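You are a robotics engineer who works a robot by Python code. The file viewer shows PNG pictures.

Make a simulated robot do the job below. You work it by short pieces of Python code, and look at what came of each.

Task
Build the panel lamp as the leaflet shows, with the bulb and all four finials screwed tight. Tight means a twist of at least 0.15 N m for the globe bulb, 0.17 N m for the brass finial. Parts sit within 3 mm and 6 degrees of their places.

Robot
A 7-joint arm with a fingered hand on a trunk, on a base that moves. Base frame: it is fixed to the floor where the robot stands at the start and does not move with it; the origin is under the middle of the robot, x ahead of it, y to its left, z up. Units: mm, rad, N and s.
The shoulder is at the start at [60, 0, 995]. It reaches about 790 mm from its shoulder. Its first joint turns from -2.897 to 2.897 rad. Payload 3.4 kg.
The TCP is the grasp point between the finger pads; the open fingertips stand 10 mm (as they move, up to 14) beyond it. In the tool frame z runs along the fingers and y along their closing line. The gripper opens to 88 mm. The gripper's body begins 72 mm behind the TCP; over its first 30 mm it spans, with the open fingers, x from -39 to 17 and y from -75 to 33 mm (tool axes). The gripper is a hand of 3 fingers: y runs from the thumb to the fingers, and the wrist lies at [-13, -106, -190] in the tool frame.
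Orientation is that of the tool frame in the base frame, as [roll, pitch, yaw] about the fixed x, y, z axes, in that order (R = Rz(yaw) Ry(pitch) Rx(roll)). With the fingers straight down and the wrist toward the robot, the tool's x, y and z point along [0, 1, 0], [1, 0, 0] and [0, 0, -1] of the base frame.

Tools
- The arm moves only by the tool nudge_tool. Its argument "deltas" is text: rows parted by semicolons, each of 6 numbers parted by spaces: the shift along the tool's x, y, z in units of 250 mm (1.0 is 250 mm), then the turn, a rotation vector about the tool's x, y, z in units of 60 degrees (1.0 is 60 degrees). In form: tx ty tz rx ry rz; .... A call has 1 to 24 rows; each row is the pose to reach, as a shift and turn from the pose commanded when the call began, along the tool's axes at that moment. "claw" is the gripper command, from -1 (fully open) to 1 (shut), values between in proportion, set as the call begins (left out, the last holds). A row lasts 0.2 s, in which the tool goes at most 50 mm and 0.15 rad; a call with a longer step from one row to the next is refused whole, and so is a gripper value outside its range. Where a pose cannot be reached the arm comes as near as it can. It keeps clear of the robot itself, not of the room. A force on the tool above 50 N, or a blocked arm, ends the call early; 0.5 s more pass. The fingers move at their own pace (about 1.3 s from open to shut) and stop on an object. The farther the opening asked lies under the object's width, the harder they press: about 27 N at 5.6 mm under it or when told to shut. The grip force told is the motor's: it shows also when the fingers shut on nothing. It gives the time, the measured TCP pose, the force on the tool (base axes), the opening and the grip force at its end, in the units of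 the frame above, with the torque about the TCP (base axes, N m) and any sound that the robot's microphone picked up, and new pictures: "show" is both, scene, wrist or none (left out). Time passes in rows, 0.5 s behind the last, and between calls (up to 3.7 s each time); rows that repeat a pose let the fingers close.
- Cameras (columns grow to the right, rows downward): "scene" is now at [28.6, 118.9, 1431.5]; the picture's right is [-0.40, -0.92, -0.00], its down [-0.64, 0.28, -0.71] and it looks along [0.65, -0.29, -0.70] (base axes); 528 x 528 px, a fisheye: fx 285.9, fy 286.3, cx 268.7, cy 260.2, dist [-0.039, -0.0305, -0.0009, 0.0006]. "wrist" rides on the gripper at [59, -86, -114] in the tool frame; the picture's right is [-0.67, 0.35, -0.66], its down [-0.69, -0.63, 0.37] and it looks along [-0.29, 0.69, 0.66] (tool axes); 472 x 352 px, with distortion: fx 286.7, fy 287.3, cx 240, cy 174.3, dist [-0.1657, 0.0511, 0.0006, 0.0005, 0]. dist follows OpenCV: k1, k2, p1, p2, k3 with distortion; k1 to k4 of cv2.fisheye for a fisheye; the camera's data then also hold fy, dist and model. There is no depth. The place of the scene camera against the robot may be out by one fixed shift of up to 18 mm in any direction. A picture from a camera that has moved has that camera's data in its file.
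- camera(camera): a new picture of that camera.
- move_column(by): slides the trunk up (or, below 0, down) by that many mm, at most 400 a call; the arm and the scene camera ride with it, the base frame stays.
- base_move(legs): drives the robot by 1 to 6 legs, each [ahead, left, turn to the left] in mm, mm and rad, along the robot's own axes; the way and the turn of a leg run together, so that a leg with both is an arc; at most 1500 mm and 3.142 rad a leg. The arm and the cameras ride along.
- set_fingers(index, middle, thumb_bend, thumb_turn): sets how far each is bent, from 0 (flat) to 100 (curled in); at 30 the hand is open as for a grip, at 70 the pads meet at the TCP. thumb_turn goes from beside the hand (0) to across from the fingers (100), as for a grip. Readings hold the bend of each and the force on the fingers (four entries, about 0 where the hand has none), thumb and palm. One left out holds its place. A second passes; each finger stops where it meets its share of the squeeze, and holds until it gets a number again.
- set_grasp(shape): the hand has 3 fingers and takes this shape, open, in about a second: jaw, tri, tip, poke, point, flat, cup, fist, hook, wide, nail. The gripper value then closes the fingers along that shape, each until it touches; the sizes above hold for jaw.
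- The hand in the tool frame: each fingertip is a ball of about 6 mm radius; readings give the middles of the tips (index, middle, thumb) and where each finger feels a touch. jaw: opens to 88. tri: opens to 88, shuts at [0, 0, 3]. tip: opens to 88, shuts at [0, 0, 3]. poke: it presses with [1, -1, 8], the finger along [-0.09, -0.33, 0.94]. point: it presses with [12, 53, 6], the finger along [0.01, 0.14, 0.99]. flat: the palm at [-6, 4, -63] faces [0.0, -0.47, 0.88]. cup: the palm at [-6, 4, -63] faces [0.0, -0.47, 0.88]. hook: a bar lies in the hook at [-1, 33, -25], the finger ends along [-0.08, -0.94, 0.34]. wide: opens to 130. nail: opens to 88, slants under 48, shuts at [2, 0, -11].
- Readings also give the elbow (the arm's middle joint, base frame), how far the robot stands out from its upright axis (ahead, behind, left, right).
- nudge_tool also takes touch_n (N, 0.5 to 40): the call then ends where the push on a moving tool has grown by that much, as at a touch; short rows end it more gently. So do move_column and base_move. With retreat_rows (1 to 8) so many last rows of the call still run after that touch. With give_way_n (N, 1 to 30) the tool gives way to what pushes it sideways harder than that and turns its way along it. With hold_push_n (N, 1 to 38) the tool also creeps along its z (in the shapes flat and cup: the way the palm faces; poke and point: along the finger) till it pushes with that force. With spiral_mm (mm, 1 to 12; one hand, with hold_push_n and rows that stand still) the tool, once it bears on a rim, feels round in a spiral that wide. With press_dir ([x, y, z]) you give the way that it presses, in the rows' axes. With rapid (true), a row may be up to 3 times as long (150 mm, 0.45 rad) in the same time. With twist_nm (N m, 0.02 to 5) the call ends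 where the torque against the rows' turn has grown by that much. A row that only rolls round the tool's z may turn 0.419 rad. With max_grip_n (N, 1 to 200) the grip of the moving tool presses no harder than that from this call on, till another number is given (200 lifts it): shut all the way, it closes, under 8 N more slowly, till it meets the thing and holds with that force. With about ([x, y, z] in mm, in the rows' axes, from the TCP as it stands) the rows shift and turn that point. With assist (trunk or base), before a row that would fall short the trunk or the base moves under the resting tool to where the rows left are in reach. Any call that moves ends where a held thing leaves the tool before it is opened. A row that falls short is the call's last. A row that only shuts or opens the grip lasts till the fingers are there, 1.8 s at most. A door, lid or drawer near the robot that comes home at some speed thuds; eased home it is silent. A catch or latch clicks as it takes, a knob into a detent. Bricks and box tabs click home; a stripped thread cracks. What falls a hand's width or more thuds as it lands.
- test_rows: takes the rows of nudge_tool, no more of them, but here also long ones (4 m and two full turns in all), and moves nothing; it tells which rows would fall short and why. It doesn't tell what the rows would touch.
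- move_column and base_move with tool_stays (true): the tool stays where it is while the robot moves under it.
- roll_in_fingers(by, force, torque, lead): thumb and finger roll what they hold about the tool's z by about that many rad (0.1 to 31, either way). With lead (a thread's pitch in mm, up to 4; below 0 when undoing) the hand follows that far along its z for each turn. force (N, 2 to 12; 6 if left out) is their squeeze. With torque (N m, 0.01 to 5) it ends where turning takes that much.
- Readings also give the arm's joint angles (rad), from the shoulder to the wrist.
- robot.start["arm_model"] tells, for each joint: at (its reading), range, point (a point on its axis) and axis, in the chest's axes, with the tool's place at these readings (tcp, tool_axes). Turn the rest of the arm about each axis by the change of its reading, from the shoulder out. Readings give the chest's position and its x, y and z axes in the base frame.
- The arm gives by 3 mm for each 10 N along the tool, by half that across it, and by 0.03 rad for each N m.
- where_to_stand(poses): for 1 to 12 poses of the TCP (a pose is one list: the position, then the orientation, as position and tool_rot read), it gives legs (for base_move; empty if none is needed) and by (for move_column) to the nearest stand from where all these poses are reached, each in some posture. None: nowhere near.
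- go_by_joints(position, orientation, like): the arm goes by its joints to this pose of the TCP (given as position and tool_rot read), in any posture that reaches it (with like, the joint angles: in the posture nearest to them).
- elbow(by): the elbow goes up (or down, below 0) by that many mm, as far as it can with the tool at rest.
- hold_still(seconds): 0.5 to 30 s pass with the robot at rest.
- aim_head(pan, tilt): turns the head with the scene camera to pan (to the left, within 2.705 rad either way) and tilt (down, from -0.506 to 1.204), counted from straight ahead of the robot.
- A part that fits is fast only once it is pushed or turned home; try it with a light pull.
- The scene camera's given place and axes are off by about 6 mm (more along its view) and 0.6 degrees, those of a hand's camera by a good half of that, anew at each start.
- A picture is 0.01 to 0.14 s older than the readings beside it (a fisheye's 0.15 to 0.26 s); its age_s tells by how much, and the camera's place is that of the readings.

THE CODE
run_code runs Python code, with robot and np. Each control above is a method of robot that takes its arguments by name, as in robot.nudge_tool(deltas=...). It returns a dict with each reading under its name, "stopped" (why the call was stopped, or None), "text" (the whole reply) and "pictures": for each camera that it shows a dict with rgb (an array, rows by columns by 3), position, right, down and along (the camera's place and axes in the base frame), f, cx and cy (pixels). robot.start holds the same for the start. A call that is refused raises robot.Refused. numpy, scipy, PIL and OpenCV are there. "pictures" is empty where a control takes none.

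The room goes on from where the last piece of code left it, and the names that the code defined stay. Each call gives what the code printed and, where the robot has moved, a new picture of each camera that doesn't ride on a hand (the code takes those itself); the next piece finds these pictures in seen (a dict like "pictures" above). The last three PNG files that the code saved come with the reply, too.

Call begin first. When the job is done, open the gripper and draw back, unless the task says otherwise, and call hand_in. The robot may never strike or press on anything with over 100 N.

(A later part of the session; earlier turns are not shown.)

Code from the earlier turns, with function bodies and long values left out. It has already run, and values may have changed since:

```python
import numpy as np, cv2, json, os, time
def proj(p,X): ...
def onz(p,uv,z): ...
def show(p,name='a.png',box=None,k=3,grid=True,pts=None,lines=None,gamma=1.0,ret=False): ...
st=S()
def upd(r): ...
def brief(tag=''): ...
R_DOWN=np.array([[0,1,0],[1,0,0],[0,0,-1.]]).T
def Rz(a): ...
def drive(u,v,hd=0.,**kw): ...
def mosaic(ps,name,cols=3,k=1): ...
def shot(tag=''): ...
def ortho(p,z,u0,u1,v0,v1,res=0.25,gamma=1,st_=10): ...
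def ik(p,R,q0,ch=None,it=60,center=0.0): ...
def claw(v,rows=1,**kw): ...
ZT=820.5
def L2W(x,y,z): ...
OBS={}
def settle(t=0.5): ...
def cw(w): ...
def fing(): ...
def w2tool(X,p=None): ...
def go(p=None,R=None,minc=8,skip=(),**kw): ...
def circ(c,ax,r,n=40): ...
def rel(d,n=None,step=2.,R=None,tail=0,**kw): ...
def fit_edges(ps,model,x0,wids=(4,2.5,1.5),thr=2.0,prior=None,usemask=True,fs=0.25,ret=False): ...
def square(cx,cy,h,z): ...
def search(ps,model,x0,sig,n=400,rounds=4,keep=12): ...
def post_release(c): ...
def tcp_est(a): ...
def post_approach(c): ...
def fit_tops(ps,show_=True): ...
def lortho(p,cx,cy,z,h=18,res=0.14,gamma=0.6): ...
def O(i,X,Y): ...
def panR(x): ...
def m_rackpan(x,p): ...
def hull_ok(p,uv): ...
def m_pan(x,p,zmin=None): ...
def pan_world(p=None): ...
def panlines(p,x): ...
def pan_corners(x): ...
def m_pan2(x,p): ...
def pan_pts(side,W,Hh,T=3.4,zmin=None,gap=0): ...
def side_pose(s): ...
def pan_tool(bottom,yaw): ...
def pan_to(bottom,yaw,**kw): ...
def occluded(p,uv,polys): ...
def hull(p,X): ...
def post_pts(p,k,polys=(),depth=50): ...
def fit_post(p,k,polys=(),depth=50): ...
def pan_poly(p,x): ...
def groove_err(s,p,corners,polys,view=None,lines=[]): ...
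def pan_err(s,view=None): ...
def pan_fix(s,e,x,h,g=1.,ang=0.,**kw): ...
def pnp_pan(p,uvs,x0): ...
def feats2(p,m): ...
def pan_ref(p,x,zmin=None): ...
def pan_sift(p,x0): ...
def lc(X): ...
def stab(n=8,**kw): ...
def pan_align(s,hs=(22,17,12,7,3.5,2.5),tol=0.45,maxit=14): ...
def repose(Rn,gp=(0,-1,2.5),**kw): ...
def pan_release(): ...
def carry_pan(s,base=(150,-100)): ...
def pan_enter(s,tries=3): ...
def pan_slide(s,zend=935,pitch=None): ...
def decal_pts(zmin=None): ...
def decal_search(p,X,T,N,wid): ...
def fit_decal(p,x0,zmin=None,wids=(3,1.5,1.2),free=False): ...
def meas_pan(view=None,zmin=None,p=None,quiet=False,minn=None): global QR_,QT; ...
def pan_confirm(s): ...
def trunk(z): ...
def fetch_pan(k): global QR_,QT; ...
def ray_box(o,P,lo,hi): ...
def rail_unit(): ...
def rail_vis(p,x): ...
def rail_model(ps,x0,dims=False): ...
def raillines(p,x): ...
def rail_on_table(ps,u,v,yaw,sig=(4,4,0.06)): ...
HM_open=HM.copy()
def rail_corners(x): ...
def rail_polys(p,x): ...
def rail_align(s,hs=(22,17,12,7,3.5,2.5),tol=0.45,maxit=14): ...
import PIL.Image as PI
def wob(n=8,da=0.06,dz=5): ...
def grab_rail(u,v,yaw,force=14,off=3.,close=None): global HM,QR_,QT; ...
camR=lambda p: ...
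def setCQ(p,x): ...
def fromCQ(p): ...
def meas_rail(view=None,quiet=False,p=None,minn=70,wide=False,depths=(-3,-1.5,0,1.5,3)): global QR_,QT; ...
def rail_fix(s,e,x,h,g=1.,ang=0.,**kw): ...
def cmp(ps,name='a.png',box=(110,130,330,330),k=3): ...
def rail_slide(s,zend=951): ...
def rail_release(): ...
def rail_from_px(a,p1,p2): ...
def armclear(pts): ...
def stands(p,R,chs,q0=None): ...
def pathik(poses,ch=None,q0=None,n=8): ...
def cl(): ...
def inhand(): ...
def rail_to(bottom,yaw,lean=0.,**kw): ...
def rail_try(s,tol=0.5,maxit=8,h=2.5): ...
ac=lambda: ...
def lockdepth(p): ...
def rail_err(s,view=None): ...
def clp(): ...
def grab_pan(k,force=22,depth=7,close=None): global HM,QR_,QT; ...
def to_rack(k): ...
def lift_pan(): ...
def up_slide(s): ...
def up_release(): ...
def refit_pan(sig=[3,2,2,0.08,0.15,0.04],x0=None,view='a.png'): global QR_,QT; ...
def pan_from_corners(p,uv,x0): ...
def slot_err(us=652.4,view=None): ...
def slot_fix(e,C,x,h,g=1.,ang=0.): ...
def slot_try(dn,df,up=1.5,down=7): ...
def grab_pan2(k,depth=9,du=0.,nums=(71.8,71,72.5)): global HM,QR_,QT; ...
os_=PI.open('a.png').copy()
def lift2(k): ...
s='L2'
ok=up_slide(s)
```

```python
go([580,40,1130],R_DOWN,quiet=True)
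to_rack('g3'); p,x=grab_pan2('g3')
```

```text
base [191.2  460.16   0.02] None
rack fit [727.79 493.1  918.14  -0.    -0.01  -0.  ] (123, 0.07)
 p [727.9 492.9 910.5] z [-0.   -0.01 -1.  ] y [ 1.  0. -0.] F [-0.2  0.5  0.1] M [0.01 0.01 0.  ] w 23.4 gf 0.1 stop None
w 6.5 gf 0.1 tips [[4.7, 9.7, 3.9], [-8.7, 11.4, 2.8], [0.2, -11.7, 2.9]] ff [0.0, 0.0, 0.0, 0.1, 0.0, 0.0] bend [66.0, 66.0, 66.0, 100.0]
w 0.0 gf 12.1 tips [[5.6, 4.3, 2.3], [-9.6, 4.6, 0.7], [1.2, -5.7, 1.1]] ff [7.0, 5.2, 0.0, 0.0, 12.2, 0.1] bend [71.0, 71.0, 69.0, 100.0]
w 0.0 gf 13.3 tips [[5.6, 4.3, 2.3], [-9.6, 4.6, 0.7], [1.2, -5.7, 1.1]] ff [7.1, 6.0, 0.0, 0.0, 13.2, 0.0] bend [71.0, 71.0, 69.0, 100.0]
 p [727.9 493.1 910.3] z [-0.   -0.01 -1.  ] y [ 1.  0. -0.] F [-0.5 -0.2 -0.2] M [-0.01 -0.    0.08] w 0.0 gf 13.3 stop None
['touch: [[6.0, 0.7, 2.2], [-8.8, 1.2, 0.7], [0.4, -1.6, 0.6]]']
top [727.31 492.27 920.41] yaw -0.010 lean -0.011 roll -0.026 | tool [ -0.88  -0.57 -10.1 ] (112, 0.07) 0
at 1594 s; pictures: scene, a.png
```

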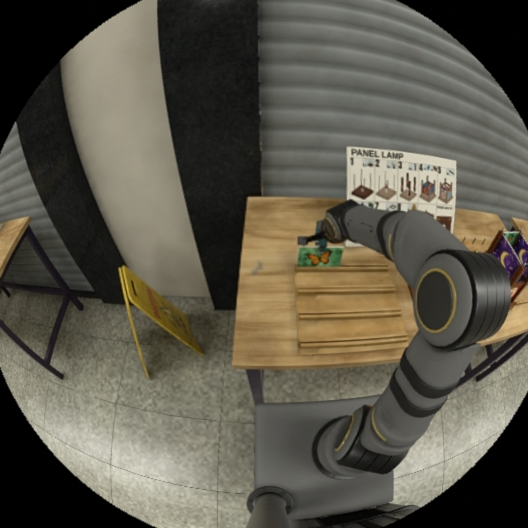

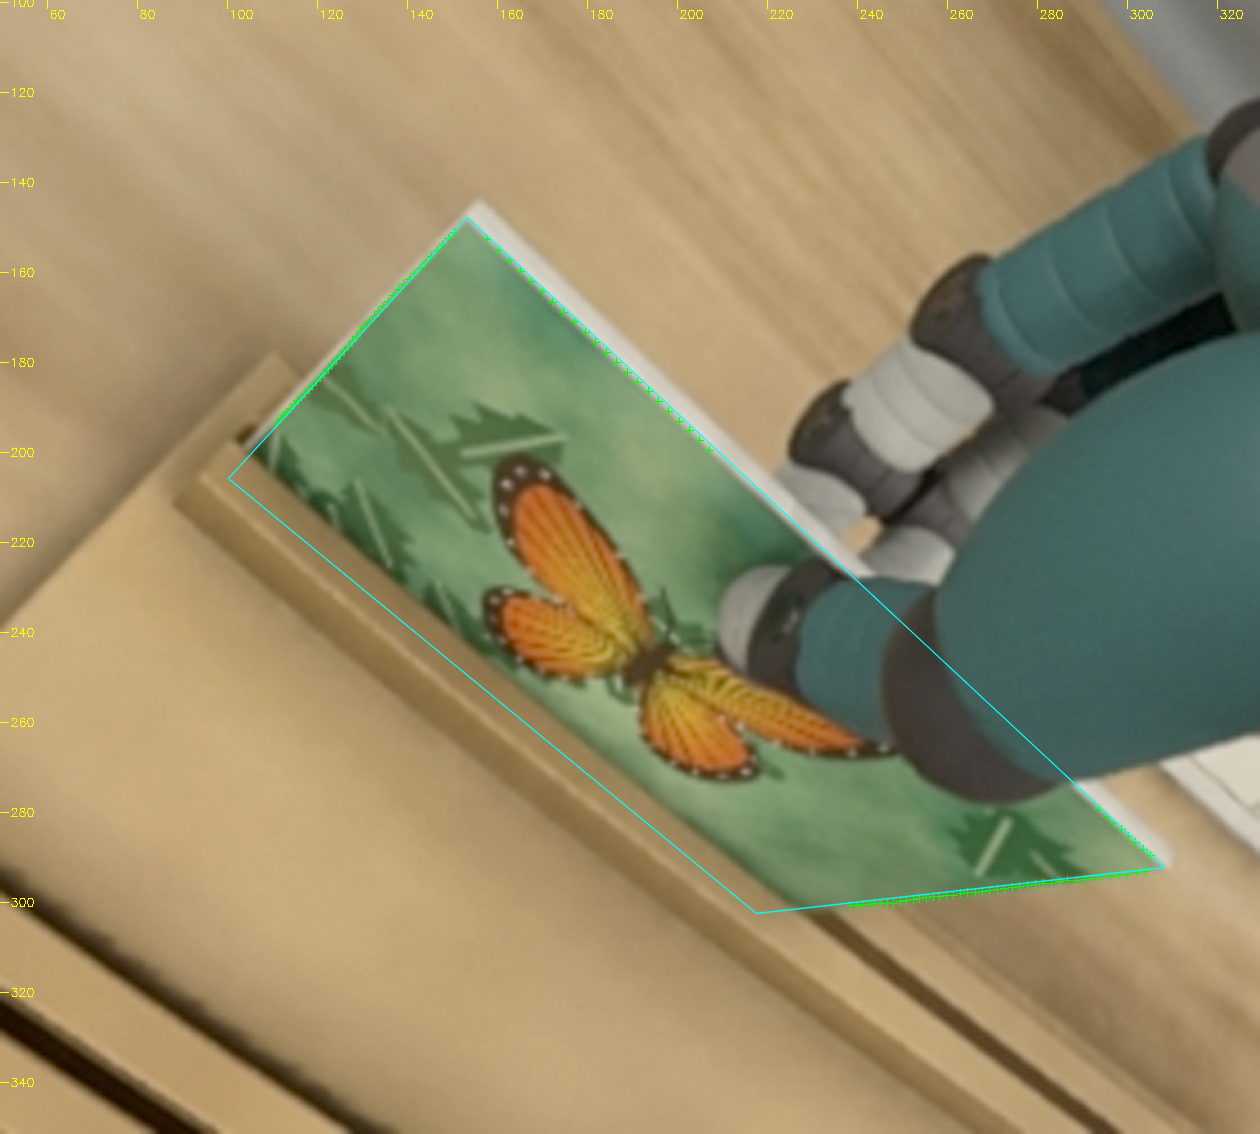

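```python
lift2('g3')
s='F'; carry_pan(s); fing()
ok=pan_enter(s); print('entered',ok)
if ok: print('confirm',pan_confirm(s))
```

```text
p [727.  493.2 932.4] z [ 0.   -0.01 -1.  ] y [1. 0. 0.] F [ 0.1  0.5 -0.1] M [-0.02 -0.02  0.04] w 0.0 gf 12.6 stop None
w 0.0 gf 12.6 tips [[5.6, 4.3, 2.3], [-9.6, 3.9, -0.2], [0.5, -5.2, 1.5]] ff [7.8, 5.1, 0.0, 0.0, 12.9, 0.0] bend [71.0, 71.0, 69.0, 100.0]
top [726.11 493.04 943.05] yaw -0.074 lean -0.019 roll -0.049 | tool [ -0.19  -0.86 -10.65] (183, 0.07) 101
top [ 725.9   491.92 1053.37] yaw -0.097 lean -0.022 roll -0.058 | tool [ -0.27  -1.5  -10.67] (215, 0.09) 218
w 0.0 gf 12.8 tips [[5.6, 4.3, 2.3], [-9.6, 3.9, -0.2], [0.5, -5.2, 1.5]] ff [7.9, 5.0, 0.1, 0.0, 13.0, 0.0] bend [71.0, 72.0, 69.0, 100.0]
top [ 600.57  472.51 1180.37] yaw -0.027 lean -0.009 roll -0.008 | tool [ -0.02  -1.64 -10.58] (217, 0.07) 157
base [147.69 -99.96   0.01] None
top [ 559.97 -123.35 1179.7 ] yaw 0.108 lean 0.003 roll 0.001 | tool [  0.37  -1.03 -10.08] (203, 0.07) 397
[ 0.69 -0.27  0.32  1.68  0.5   1.24 -0.62]
w 0.0 gf 13.0 tips [[5.6, 4.3, 2.3], [-9.6, 3.9, -0.2], [1.8, -5.8, -0.3]] ff [8.1, 5.0, 0.0, 0.1, 12.9, 0.0] bend [71.0, 72.0, 69.0, 100.0]
top [ 558.56 -124.8  1163.58] yaw 0.115 lean 0.000 roll -0.000 | tool [  0.13  -1.16 -11.07] (201, 0.09) 683
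  normal -0.94 -0.55 along 0.16 height 29.9 29.9 [(128, 0.18), array([-0.3, -0.4]), (133, 0.2), array([ 0.4, -0.6])]
top [ 559.44 -125.01 1154.43] yaw 0.103 lean 0.001 roll -0.002 | tool [-0.12 -1.07 -9.84] (199, 0.08) 768
  normal 0.46 -0.50 along 0.13 height 20.6 20.9 [(123, 0.23), array([-0.1, -1.1]), (122, 0.21), array([ 0.4, -0.7])]
top [ 559.29 -125.33 1151.6 ] yaw 0.113 lean -0.001 roll -0.002 | tool [ -0.04  -1.35 -10.41] (198, 0.07) 760
  normal -0.86 -0.72 along -0.33 height 17.8 18.0 [(118, 0.15), array([ 0.4, -0.6]), (121, 0.26), array([ 1.2, -0.7])]
top [ 559.99 -124.7  1144.64] yaw 0.113 lean -0.002 roll -0.002 | tool [ -0.36  -1.12 -10.87] (188, 0.07) 750
  normal 0.51 0.25 along -0.26 height 10.8 11.1 [(113, 0.22), array([ 0.1, -0.4]), (112, 0.24), array([ 1. , -0.1])]
top [ 560.57 -125.23 1141.45] yaw 0.113 lean -0.004 roll -0.002 | tool [ -0.13  -0.7  -10.57] (179, 0.08) 710
  normal -0.47 -0.73 along 0.35 height 7.6 7.9 [(114, 0.21), array([ 1.6, -0.8]), (112, 0.22), array([ 2.7, -1.7])]
top [ 560.8  -124.47 1136.21] yaw 0.114 lean -0.003 roll -0.002 | tool [ -0.45  -1.45 -10.34] (182, 0.09) 714
  normal 0.57 0.40 along -0.55 height 2.4 2.6 [(107, 0.12), array([0.7, 0.3]), (109, 0.25), array([1.8, 0.3])]
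top [ 559.48 -124.74 1136.31] yaw 0.119 lean -0.002 roll -0.003 | tool [ -0.22  -0.91 -10.33] (184, 0.09) 734
  normal 0.00 0.32 along 0.10 height 2.4 2.8 [(103, 0.17), array([-0.1, -0.9]), (108, 0.24), array([ 0.9, -0.5])]
 p [ 559.3 -123.3 1119.2] z [-0.03  0.06 -1.  ] y [ 0.97  0.25 -0.01] F [ 0.6 -0.7 -0.9] M [-0.    0.03 -0.04] w 0.0 gf 13.2 stop None
top [ 559.09 -124.07 1129.13] yaw 0.117 lean -0.005 roll -0.004 | tool [-0.12 -0.5  -9.95] (188, 0.11) 556
  normal -0.36 -0.05 along 0.60 height -4.8 -4.3 [(97, 0.09), array([ 0.1, -0.3]), (98, 0.22), array([ 1. , -0.7])]
entered True
top [ 558.16 -124.82 1121.95] yaw 0.118 lean -0.004 roll -0.003 | tool [  0.68  -0.47 -10.42] (176, 0.09) 616
  normal -0.32 0.21 along 0.13 height -11.9 -11.6 [(92, 0.12), array([-1.2, -0.9]), (81, 0.21), array([-0.2, -0.6])]
confirm True
at 1615 s; pictures: scene, a.png, b.png
```

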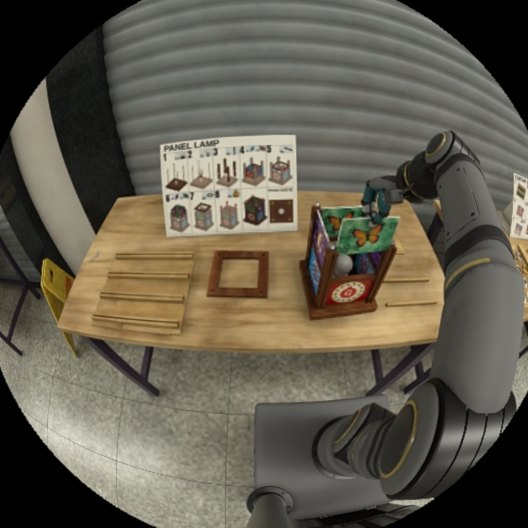

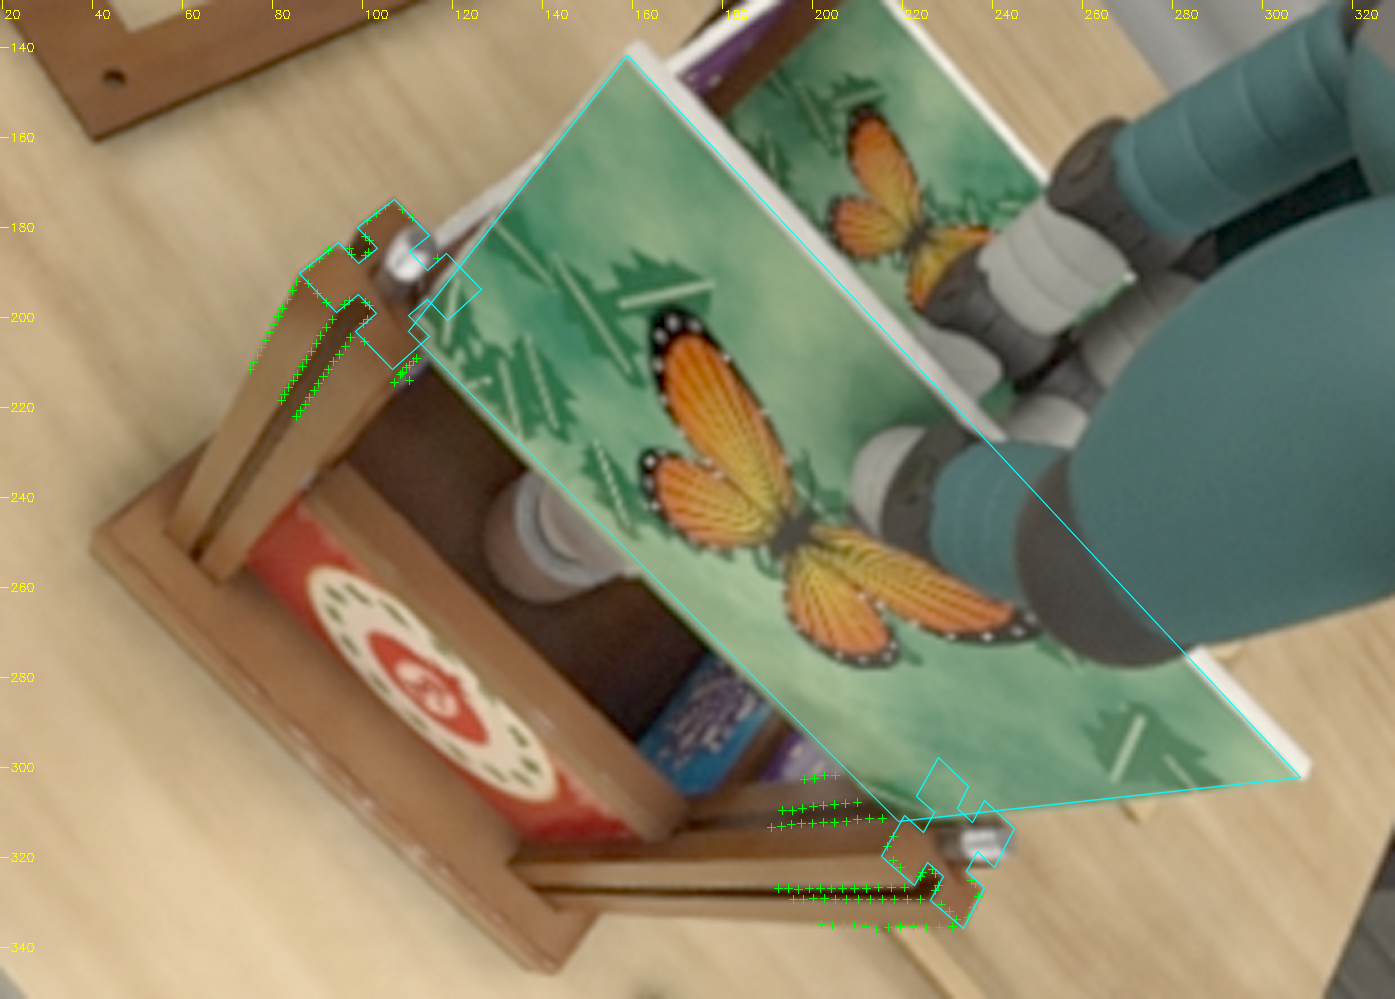

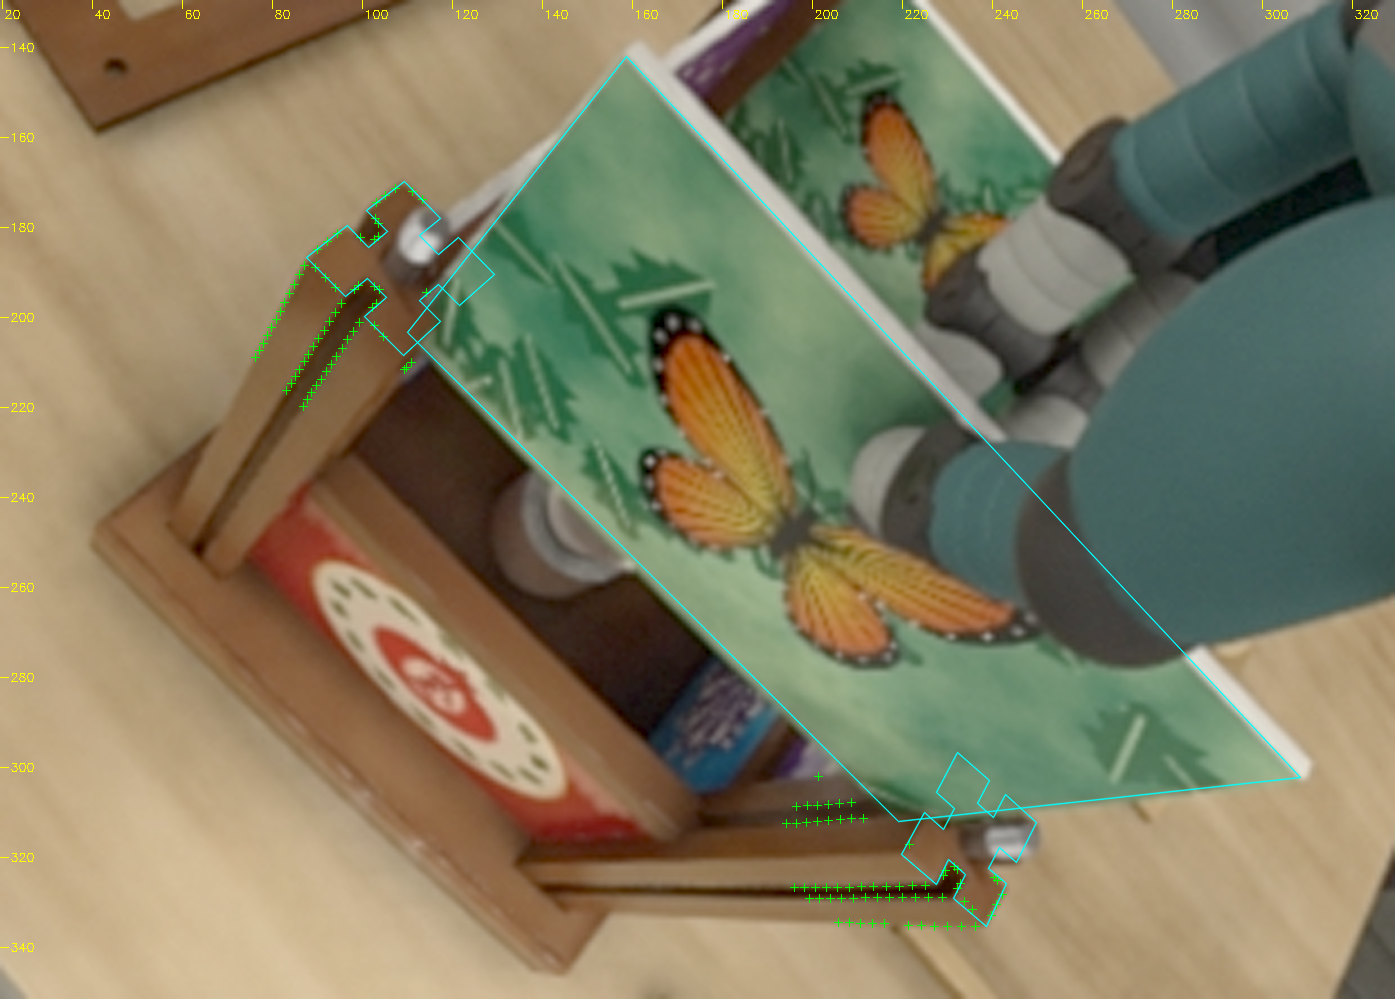

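```python
ok=up_slide(s); print(ok); PI.open('a.png').copy().save('c.png')
if ok:
    up_release(); HM=HM_open
    go([640,-160,1130],R_DOWN,quiet=True); settle(); L1=shot('lamp')
    go([640,60,1130],R_DOWN,quiet=True); drive(150,60)
    go([690,110,950],R_DOWN,quiet=True); settle(); F1=shot('frame')
    go([640,60,900],R_DOWN,quiet=True); settle(); F2=shot('frame')
    show(L1,'b.png',k=2,gamma=0.7); mosaic([F1,F2],'a.png',cols=2,k=1.6)
```

```text
p [ 560.3 -122.8 1087.2] z [-0.03  0.06 -1.  ] y [ 0.97  0.25 -0.01] F [ 0.8  0.3 -0.6] M [-0.   -0.02  0.  ] w 0.0 gf 13.2 stop None
relaxed [ 0.03 -0.36 -0.32] [ 560.56 -123.25 1087.  ]
 p [ 559.3 -122.4 1044.5] z [-0.03  0.06 -1.  ] y [ 0.97  0.25 -0.01] F [ 0.3  0.  -0.8] M [ 0.02 -0.   -0.02] w 0.0 gf 13.5 stop None
relaxed [ 0.05  0.02 -0.12] [ 559.36 -122.45 1044.5 ]
 p [ 562.3 -123.8 1034. ] z [-0.03  0.06 -1.  ] y [ 0.97  0.25 -0.01] F [-0.7  0.8  1.6] M [ 0.02 -0.01  0.01] w 0.0 gf 13.8 stop stopped in row 13: the force on the tool changed by as much as was asked; the commanded pose now lies on the row's line, as far along as the tool got
w 0.0 gf 13.8 tips [[5.6, 4.3, 2.3], [-8.6, 3.1, 0.1], [1.8, -5.8, -0.3]] ff [8.2, 5.2, 0.0, 0.0, 13.4, 0.1] bend [71.0, 72.0, 69.0, 100.0]
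expected 1031.5824550441246
True
w 16.7 gf 0.0 tips [[5.1, 15.2, 3.6], [-8.7, 14.8, 3.7], [-2.2, -15.9, 1.9]] ff [0.0, 0.0, 0.0, 0.1, 0.0, 0.0] bend [62.0, 62.0, 61.0, 100.0]
base [149.06  57.2    0.01] None
at 1643 s; pictures: scene, c.png, b.png, a.png
```

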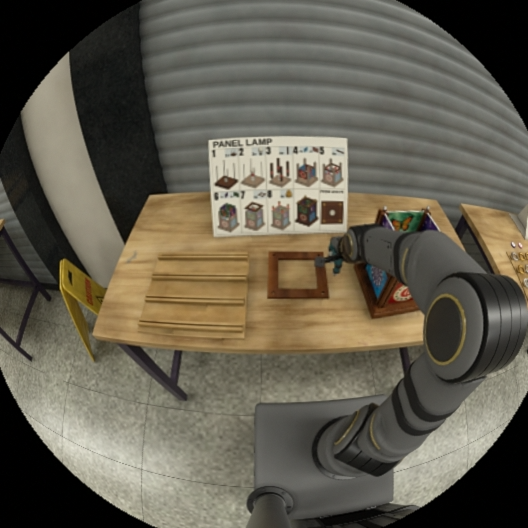

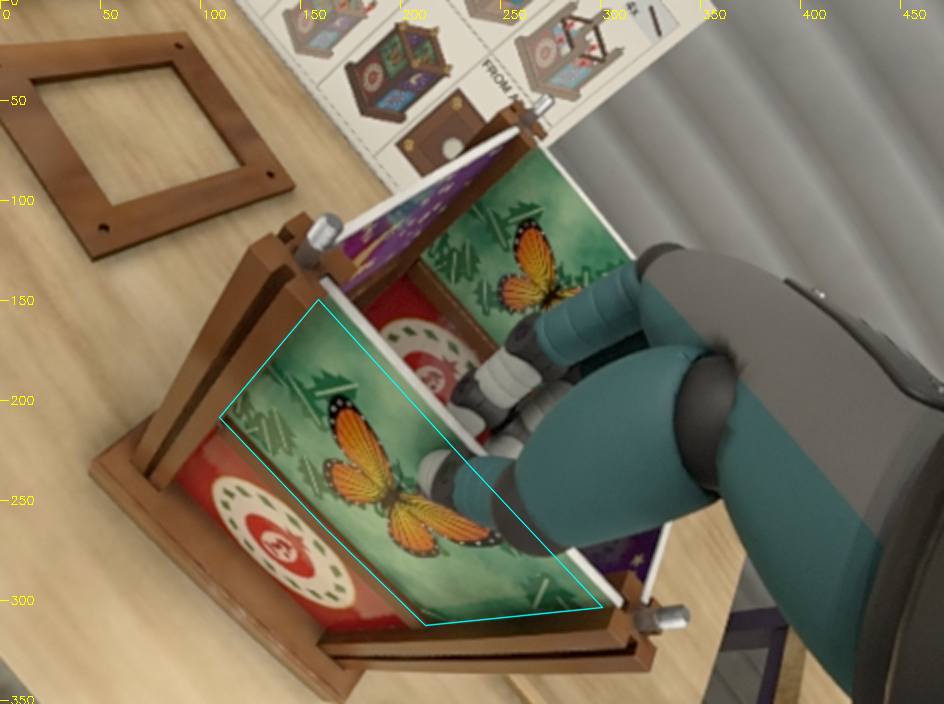

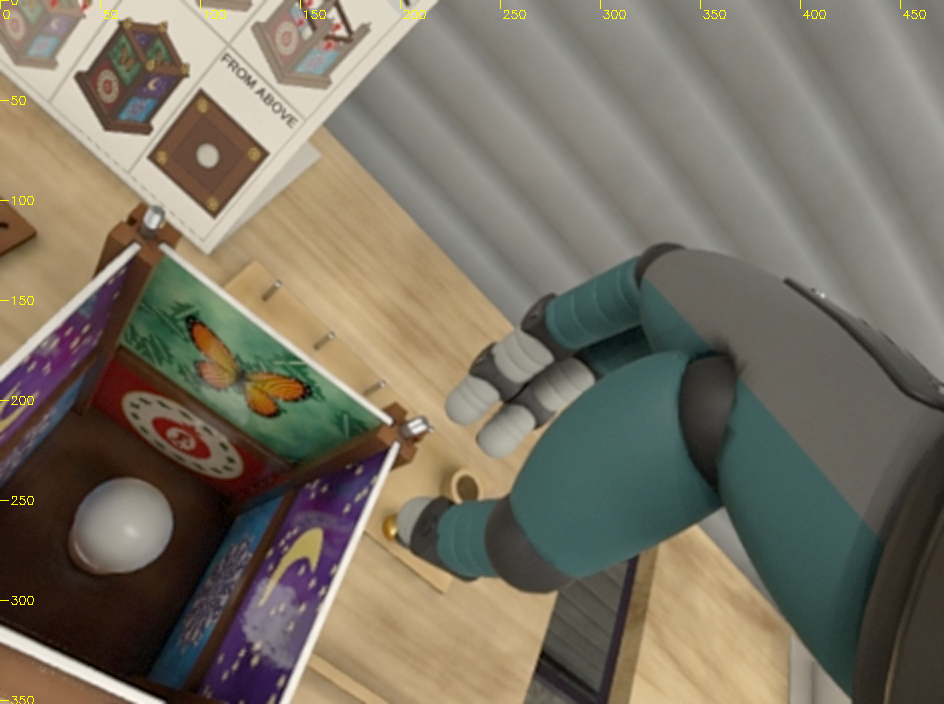

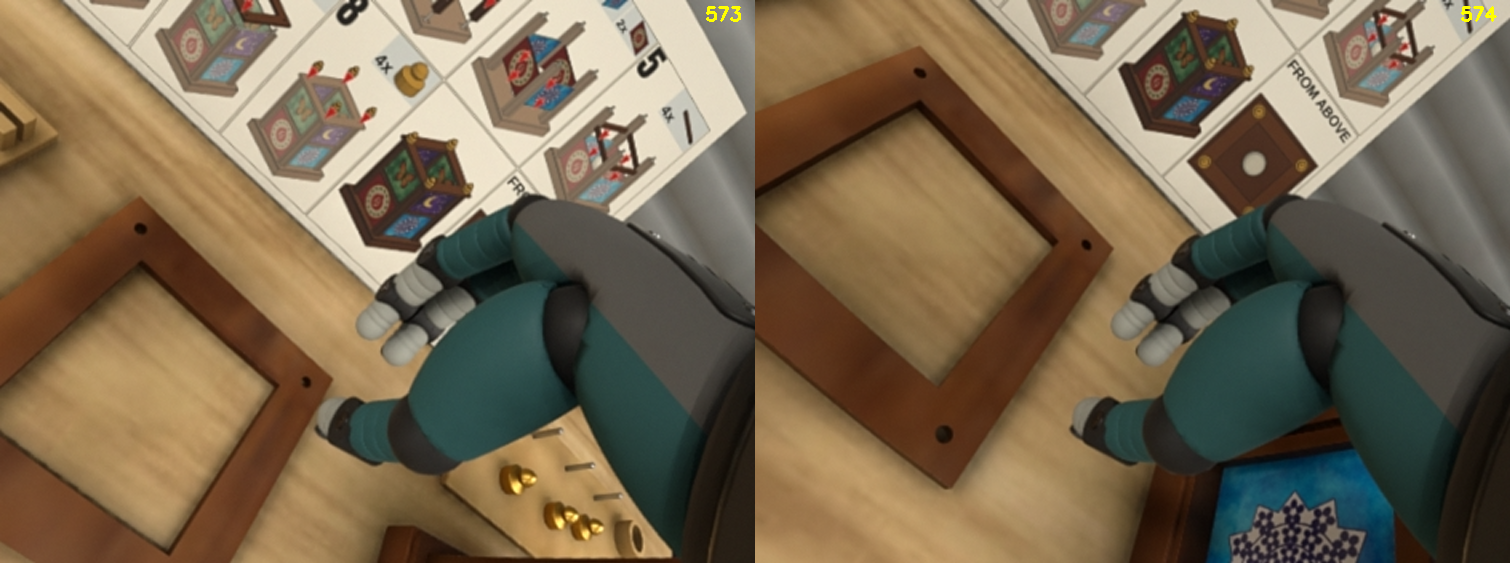

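```python
k=1.6
A={'oBL':((141/k,197/k),((920-755)/k,46/k)),'oBR':((332/k,379/k),((1112-755)/k,249/k)),'iBL':((141/k,261/k),((919-755)/k,101/k)),'iBR':((278/k,387/k),((1056-755)/k,242/k)),'hBL':((140.5/k,229/k),((920-755)/k,73/k)),'hBR':((306/k,382/k),((1086-755)/k,245/k)),'iFR':((170/k,553/k),((938-755)/k,386/k))}
for n_,(u1,u2) in A.items(): print(n_,onz(F1,[u1],826.5)[0],onz(F2,[u2],826.5)[0])
PI.fromarray(np.concatenate([ortho(q,826.5,585,770,45,230,res=0.27,gamma=0.6) for q in (F1,F2)],1)).save('a.png')
```

```text
oBL [758.2  222.49 826.5 ] [757.94 223.45 826.5 ]
oBR [755.94  63.47 826.5 ] [755.14  63.59 826.5 ]
iBL [728.84 195.27 826.5 ] [728.27 195.66 826.5 ]
iBR [727.07  91.12 826.5 ] [726.8   92.46 826.5 ]
hBL [742.94 208.58 826.5 ] [743.1  209.12 826.5 ]
hBR [741.87  77.7  826.5 ] [741.71  77.95 826.5 ]
iFR [625.23  92.29 826.5 ] [624.31  92.85 826.5 ]
at 1643 s; pictures: a.png
```

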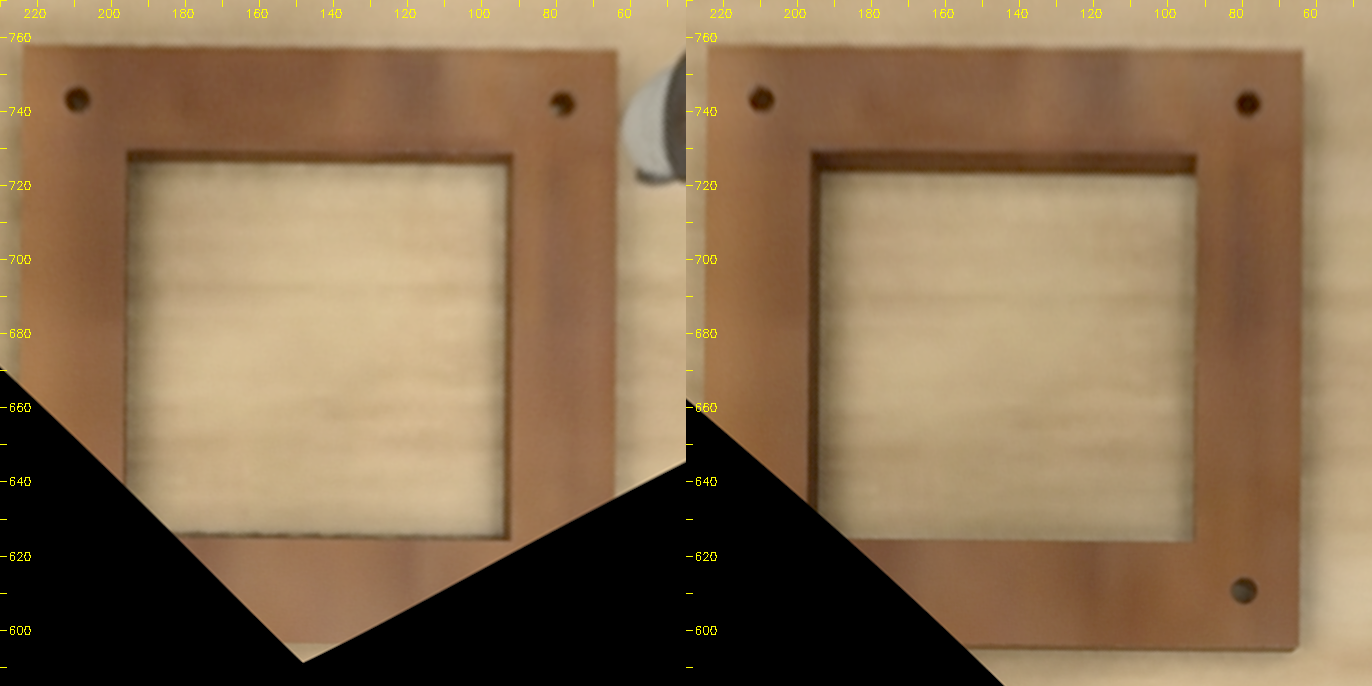

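```python
FD=np.array([80.,52.,6.5,3.5,65.])  # outer half, inner half, thickness, hole radius, hole half pitch
def frame_pts(D,o):
    ho,hi,t,r,hp=D; X=[];T=[]
    def add(a,b,n):
        a=np.array(a,float);b=np.array(b,float); s=np.linspace(0.03,0.97,n)[:,None]; X.append(a+(b-a)*s); T.append(np.tile((b-a)/np.linalg.norm(b-a),(n,1)))
    for k in range(4):
        Rk=Rz(k*np.pi/2); n=Rk@[1,0,0]
        add(Rk@[ho,-ho,0],Rk@[ho,ho,0],40); add(Rk@[hi,-hi,0],Rk@[hi,hi,0],28)
        if o@n>80+8: add(Rk@[ho,-ho,-t],Rk@[ho,ho,-t],40)
        if o@n<52-25: add(Rk@[hi,-hi*0.85,-t],Rk@[hi,hi*0.85,-t],24)
        th=np.linspace(0,2*np.pi,12,endpoint=False); X.append(Rk@[hp,hp,0]+r*np.c_[np.cos(th),np.sin(th),0*th]); T.append(np.c_[-np.sin(th),np.cos(th),0*th])
    return np.concatenate(X),np.concatenate(T)
def frame_model(ps,x0,dims=False):
    c0,R0=panR(x0); O={id(p):R0.T@(p['position']-c0) for p in ps}; V={}
    for p in ps:
        X,T=frame_pts(FD,O[id(p)]); Xw=X@R0.T+c0; uv=proj(p,Xw); d=(Xw-p['position']); cs=(d@p['along'])/np.linalg.norm(d,axis=1)
        ok=(uv[:,0]>5)&(uv[:,0]<466)&(uv[:,1]>5)&(uv[:,1]<346)&(cs>0.55); ij=np.clip(uv.round().astype(int),0,[471,351]); V[id(p)]=ok&(HM[ij[:,1],ij[:,0]]>0)
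    cache={id(p):frame_pts(FD,O[id(p)]) for p in ps}
    def mod(x,p):
        c,R=panR(x); X,T=frame_pts(np.r_[x[6:10],65.],O[id(p)]) if dims else cache[id(p)]; v=V[id(p)]; return X[v]@R.T+c,T[v]@R.T
    return mod
def framelines(p,x):
    c,R=panR(x); L=[]
    for h in FD[:2]:
        for a_,b_ in square(0,0,h,0):
            P=np.linspace(a_,b_,12)@R.T+c; d=P-p['position']; ok=(d@p['along'])/np.linalg.norm(d,axis=1)>0.55
            if ok.sum()>1: L.append(proj(p,P[ok]))
    for sx in(-1,1):
        for sy in(-1,1):
            P=circ([sx*65,sy*65,0],[0,0,1],FD[3],16)@R.T+c; d=P.mean(0)-p['position']
            if d@p['along']/np.linalg.norm(d)>0.55: L.append(proj(p,P))
    return L
x0=np.r_[676.5,143.7,827.3,-0.008,0,0]
for ps in ([F1],[F2],[F1,F2]):
    m=frame_model(ps,x0,True); y,info=fit_edges(ps,lambda y,p:m(np.r_[y[:4],0,0,y[4:]],p),np.r_[x0[:4],FD[:4]],wids=(2.5,1.5,1.2)); print(y,info)
```

```text
[676.35 144.57 828.45  -0.01  79.81  50.57   3.68   3.03] (234, 0.15)
[675.34 144.23 828.66  -0.01  79.74  51.84   6.8    3.14] (344, 0.07)
[676.57 144.42 826.84  -0.01  80.52  52.39   6.89   3.19] (606, 0.11)
at 1643 s; pictures: none, as the robot has not moved
```

```python
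FD[:]=[80,52,7.5,3.2,65]
xF=np.r_[676.0,144.3,828.3,-0.008,0,0]
for ch in ((-20,130,1000),(-20,130,920),(-30,130,860),(-30,20,920)):
    print(ch)
    q=st.q
    for P in ([610,144,900],[610,144,830],[500,144,830],[405,144,826],[405,144,900]):
        q,e,pts=ik(P,R_DOWN,q,ch=ch,center=0.01); print('   ',q,round(e,3),pts[3])
```

```text
(-20, 130, 1000)
    [ 0.35  0.63  0.49  1.47 -0.56  0.5   0.38] 0.0 [ 213.11   83.81 1193.36]
    [ 0.27  0.73  0.37  1.51 -0.66  0.34  0.49] 0.0 [ 234.91   89.33 1172.84]
    [ 0.17  0.36  0.19  2.07 -0.72  0.09  0.69] 0.0 [ 164.83  115.01 1231.47]
    [-0.39  0.1  -0.39  2.47 -0.41 -0.07  0.44] 0.0 [  99.59  139.65 1256.12]
    [-0.45 -0.15 -0.42  2.41 -0.29  0.24  0.27] 0.0 [  39.26  112.92 1262.39]
(-20, 130, 920)
    [ 0.38  0.55  0.55  1.33 -0.44  0.71  0.26] 0.0 [ 196.98   87.36 1127.36]
    [ 0.34  0.61  0.48  1.45 -0.52  0.52  0.34] 0.0 [ 210.33   86.28 1116.37]
    [ 0.54  0.21  0.59  2.01 -0.36  0.33  0.31] 0.0 [ 120.99  103.72 1169.13]
    [ 0.48 -0.17  0.47  2.4   0.3   0.26 -0.26] 0.0 [  35.2   150.28 1182.06]
    [ 0.5  -0.32  0.43  2.26  0.31  0.54 -0.25] 0.0 [   1.25  167.74 1177.09]
(-30, 130, 860)
    [ 0.34  0.59  0.59  1.08 -0.43  0.92  0.21] 0.0 [ 195.52   90.82 1061.35]
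    [ 0.36  0.6   0.55  1.28 -0.47  0.71  0.27] 0.0 [ 197.34   86.21 1058.89]
    [ 0.63  0.15  0.68  1.87 -0.21  0.52  0.17] 0.0 [  96.9   108.49 1113.66]
    [ 0.68 -0.29  0.61  2.26  0.4   0.5  -0.32] 0.0 [   6.98  174.92 1117.88]
    [ 0.71 -0.37  0.57  2.07  0.38  0.76 -0.29] 0.0 [  -7.45  187.26 1113.63]
(-30, 20, 920)
    [ 0.08  0.64  0.52  1.17 -0.63  0.82  0.55] 0.0 [ 212.37   21.16 1110.3 ]
    [ 0.06  0.7   0.45  1.31 -0.71  0.64  0.66] 0.0 [ 222.31   22.81 1100.26]
    [ 0.09  0.29  0.43  1.89 -0.72  0.45  0.86] 0.0 [ 136.35   24.95 1160.84]
    [ 0.06 -0.04  0.45  2.27 -0.65  0.36  0.94] 0.0 [  53.12   33.22 1181.65]
    [ 0.05 -0.18  0.41  2.14 -0.29  0.57  0.57] 0.0 [  16.85   34.06 1182.15]
at 1643 s; pictures: none, as the robot has not moved
```

```python
OBS['lampL']=(L2W(-65,65,1000),L2W(65,65,1000),14); OBS['lampR']=(L2W(-65,-65,1000),L2W(65,-65,1000),14)
go([610,144,930],R_DOWN,quiet=True); drive(-20,105,tool_stays=True); trunk(900); brief(); print(st.q)
claw(cw(46),rows=4); fing()
go([610,144,862],Rz(xF[3])@R_DOWN,quiet=True); settle(); a=shot('frame')
# mask of the hand at this opening
HM_open46=cv2.erode(HM_open,np.ones((25,25),np.uint8)); HM_open46[235:300,175:290]=0; HM=HM_open46
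def frame_on_table(ps,x0,sig=(2,2,0.015)):
    full=lambda y:np.r_[y[0],y[1],ZT+7.8,y[2],0,0]; m=frame_model(ps,x0); mod=lambda y,p:m(full(y),p)
    y,s_=search(ps,mod,[x0[0],x0[1],x0[3]],sig,n=300); y,info=fit_edges(ps,mod,y,wids=(2,1.2)); return full(y),info
x,info=frame_on_table([a],xF); print(x,info); show(a,'a.png',k=2.5,lines=framelines(a,x),gamma=0.7)
```

```text
base [-16.37 101.38   0.01] None
 p [611.6 141.8 930.9] z [ 0.    0.01 -1.  ] y [ 1. -0.  0.] F [-0.6 -0.5  0.6] M [-0.   -0.04 -0.01] w 25.6 gf 0.1 stop None
[ 0.4   0.57  0.7   1.17 -0.54  0.89  0.32]
w 45.4 gf 0.0 tips [[4.5, 28.7, 3.1], [-10.3, 30.4, 3.2], [0.4, -29.5, 2.4]] ff [0.1, 0.0, 0.1, 0.1, 0.0, 0.0] bend [49.0, 48.0, 51.0, 100.0]
[676.45 143.65 828.3   -0.01   0.     0.  ] (211, 0.17)
at 1653 s; pictures: scene, a.png
```

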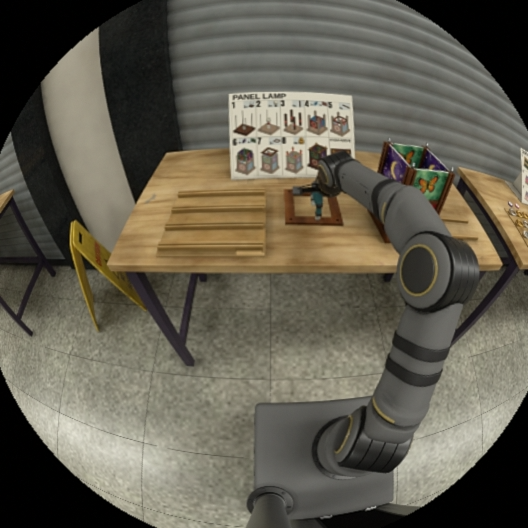

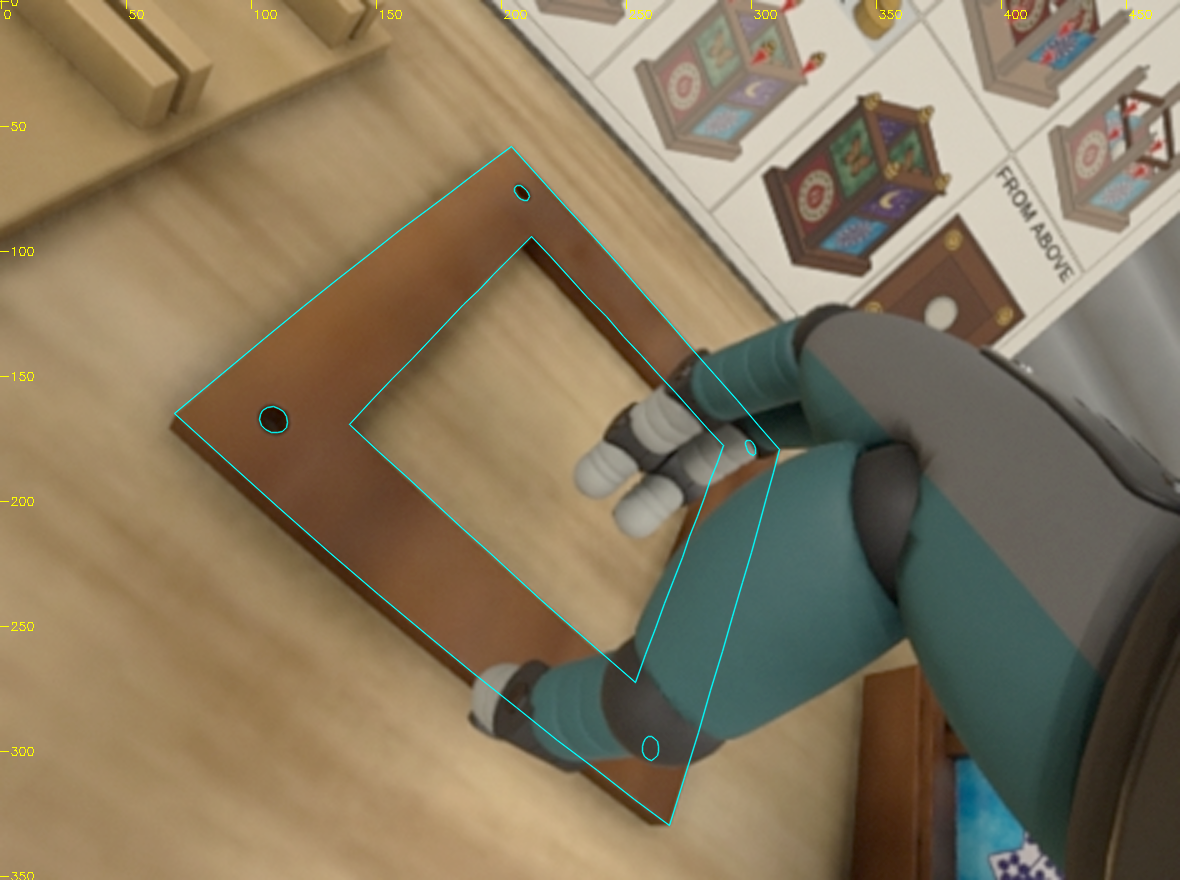

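```python
def touches(): print([l for l in st.r['text'].split('\n') if l.startswith('touch')])
R=Rz(x[3])@R_DOWN; P=np.r_[x[:2],0]+Rz(x[3])@[-66,1,0]
rel(P+[0,0,838]-tcp_est(a),R=R,step=8,tail=1); r=rel([0,0,-12],step=0.7,touch_n=2.5); brief()
assert r.get('stopped') and st.p[2]<833
rel([0,0,0.6],tail=1,max_grip_n=40)
upd(robot.set_fingers(index=55,middle=55,thumb_bend=55)); fing()
upd(robot.set_fingers(index=63,middle=62.5,thumb_bend=64)); fing(); touches(); brief(); HM=HM_open
a=shot('frame held'); x,info=frame_on_table([a],x); print(x,info,w2tool(x[:3],a)); show(a,'a.png',k=2.5,lines=framelines(a,x),gamma=0.7)
```

```text
p [609.6 147.7 830.2] z [ 0. -0. -1.] y [ 1.   -0.01  0.  ] F [-0.4 -0.1  1.2] M [-0.03 -0.01  0.01] w 46.6 gf 0.1 stop stopped in row 15: the force on the tool changed by as much as was asked; the commanded pose now lies on the row's line, as far along as the tool got
w 30.4 gf 0.2 tips [[5.0, 22.5, 2.8], [-8.5, 19.8, 3.2], [0.3, -23.1, 3.2]] ff [0.0, 0.4, 0.0, 0.0, 0.6, 0.0] bend [55.0, 59.0, 56.0, 100.0]
w 20.3 gf 15.4 tips [[5.7, 16.5, 5.1], [-9.3, 16.9, 3.6], [0.4, -19.1, 4.7]] ff [8.3, 6.5, 0.0, 0.1, 16.4, 0.0] bend [59.0, 60.0, 67.0, 100.0]
['touch: [[5.0, 12.4, 4.9], [-8.6, 12.2, 3.9], [0.5, -16.4, 6.2]]']
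 p [610.6 147.6 831.8] z [ 0. -0. -1.] y [ 1.   -0.01  0.  ] F [1.3 0.3 3.4] M [ 0.05  0.1  -0.06] w 20.3 gf 15.4 stop None
[674.51 143.63 828.3   -0.02   0.     0.  ] (234, 0.26) [-3.42 63.92  3.61]
at 1661 s; pictures: scene, a.png
```

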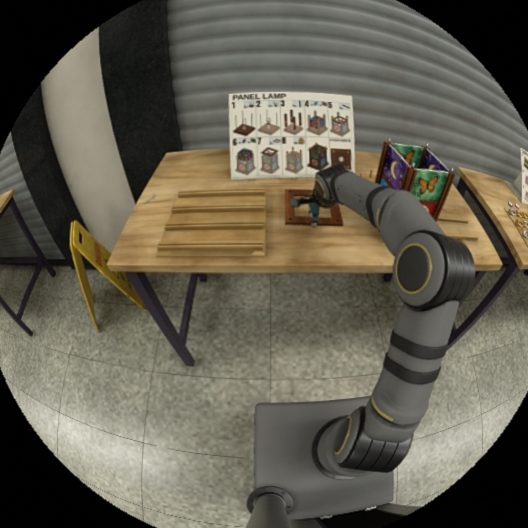

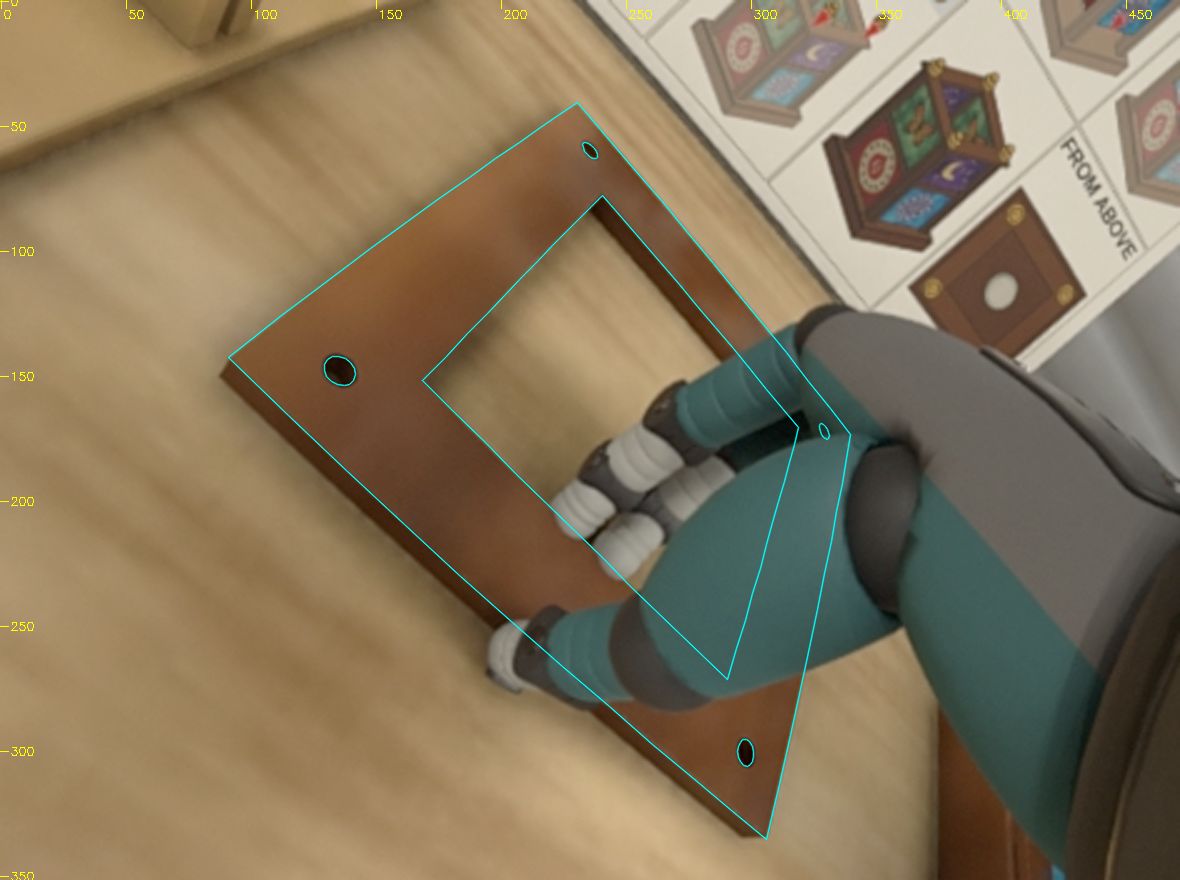

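```python
rel([0,0,1.6],tail=1); brief()
r=rel([-140,0,0],step=7,touch_n=5); brief(); fing(); touches(); print(st.q)
a=shot('frame held'); x0=x.copy(); x0[0]-=140; x,info=frame_on_table([a],x0); print(x,info,w2tool(x[:3],a)); show(a,'a.png',k=2,lines=framelines(a,x),gamma=0.7)
PI.fromarray(ortho(a,ZT,415,480,100,260,res=0.16,gamma=0.7)).save('b.png')
```

```text
p [610.6 147.4 831.8] z [-0. -0. -1.] y [ 1.   -0.01 -0.  ] F [0.6 1.4 1.6] M [0.04 0.1  0.01] w 20.7 gf 14.5 stop None
 p [470.4 146.6 833.1] z [ 0. -0. -1.] y [ 1.   -0.01  0.  ] F [ 0.3 -0.6 -0.3] M [-0.    0.11 -0.01] w 20.6 gf 13.9 stop None
w 20.6 gf 13.9 tips [[4.2, 15.4, 3.7], [-9.3, 15.0, 4.8], [-0.2, -20.2, 5.1]] ff [7.5, 6.0, 0.0, 0.0, 13.6, 0.1] bend [60.0, 61.0, 67.0, 100.0]
['touch: [[5.2, 12.0, 4.5], [-8.8, 12.7, 3.6], [-0.6, -16.2, 5.3]]']
[ 0.6   0.05  0.69  2.1  -0.26  0.37  0.31]
[534.74 143.81 828.3   -0.01   0.     0.  ] (222, 0.15) [-2.09 64.4   4.91]
at 1668 s; pictures: scene, a.png, b.png
```

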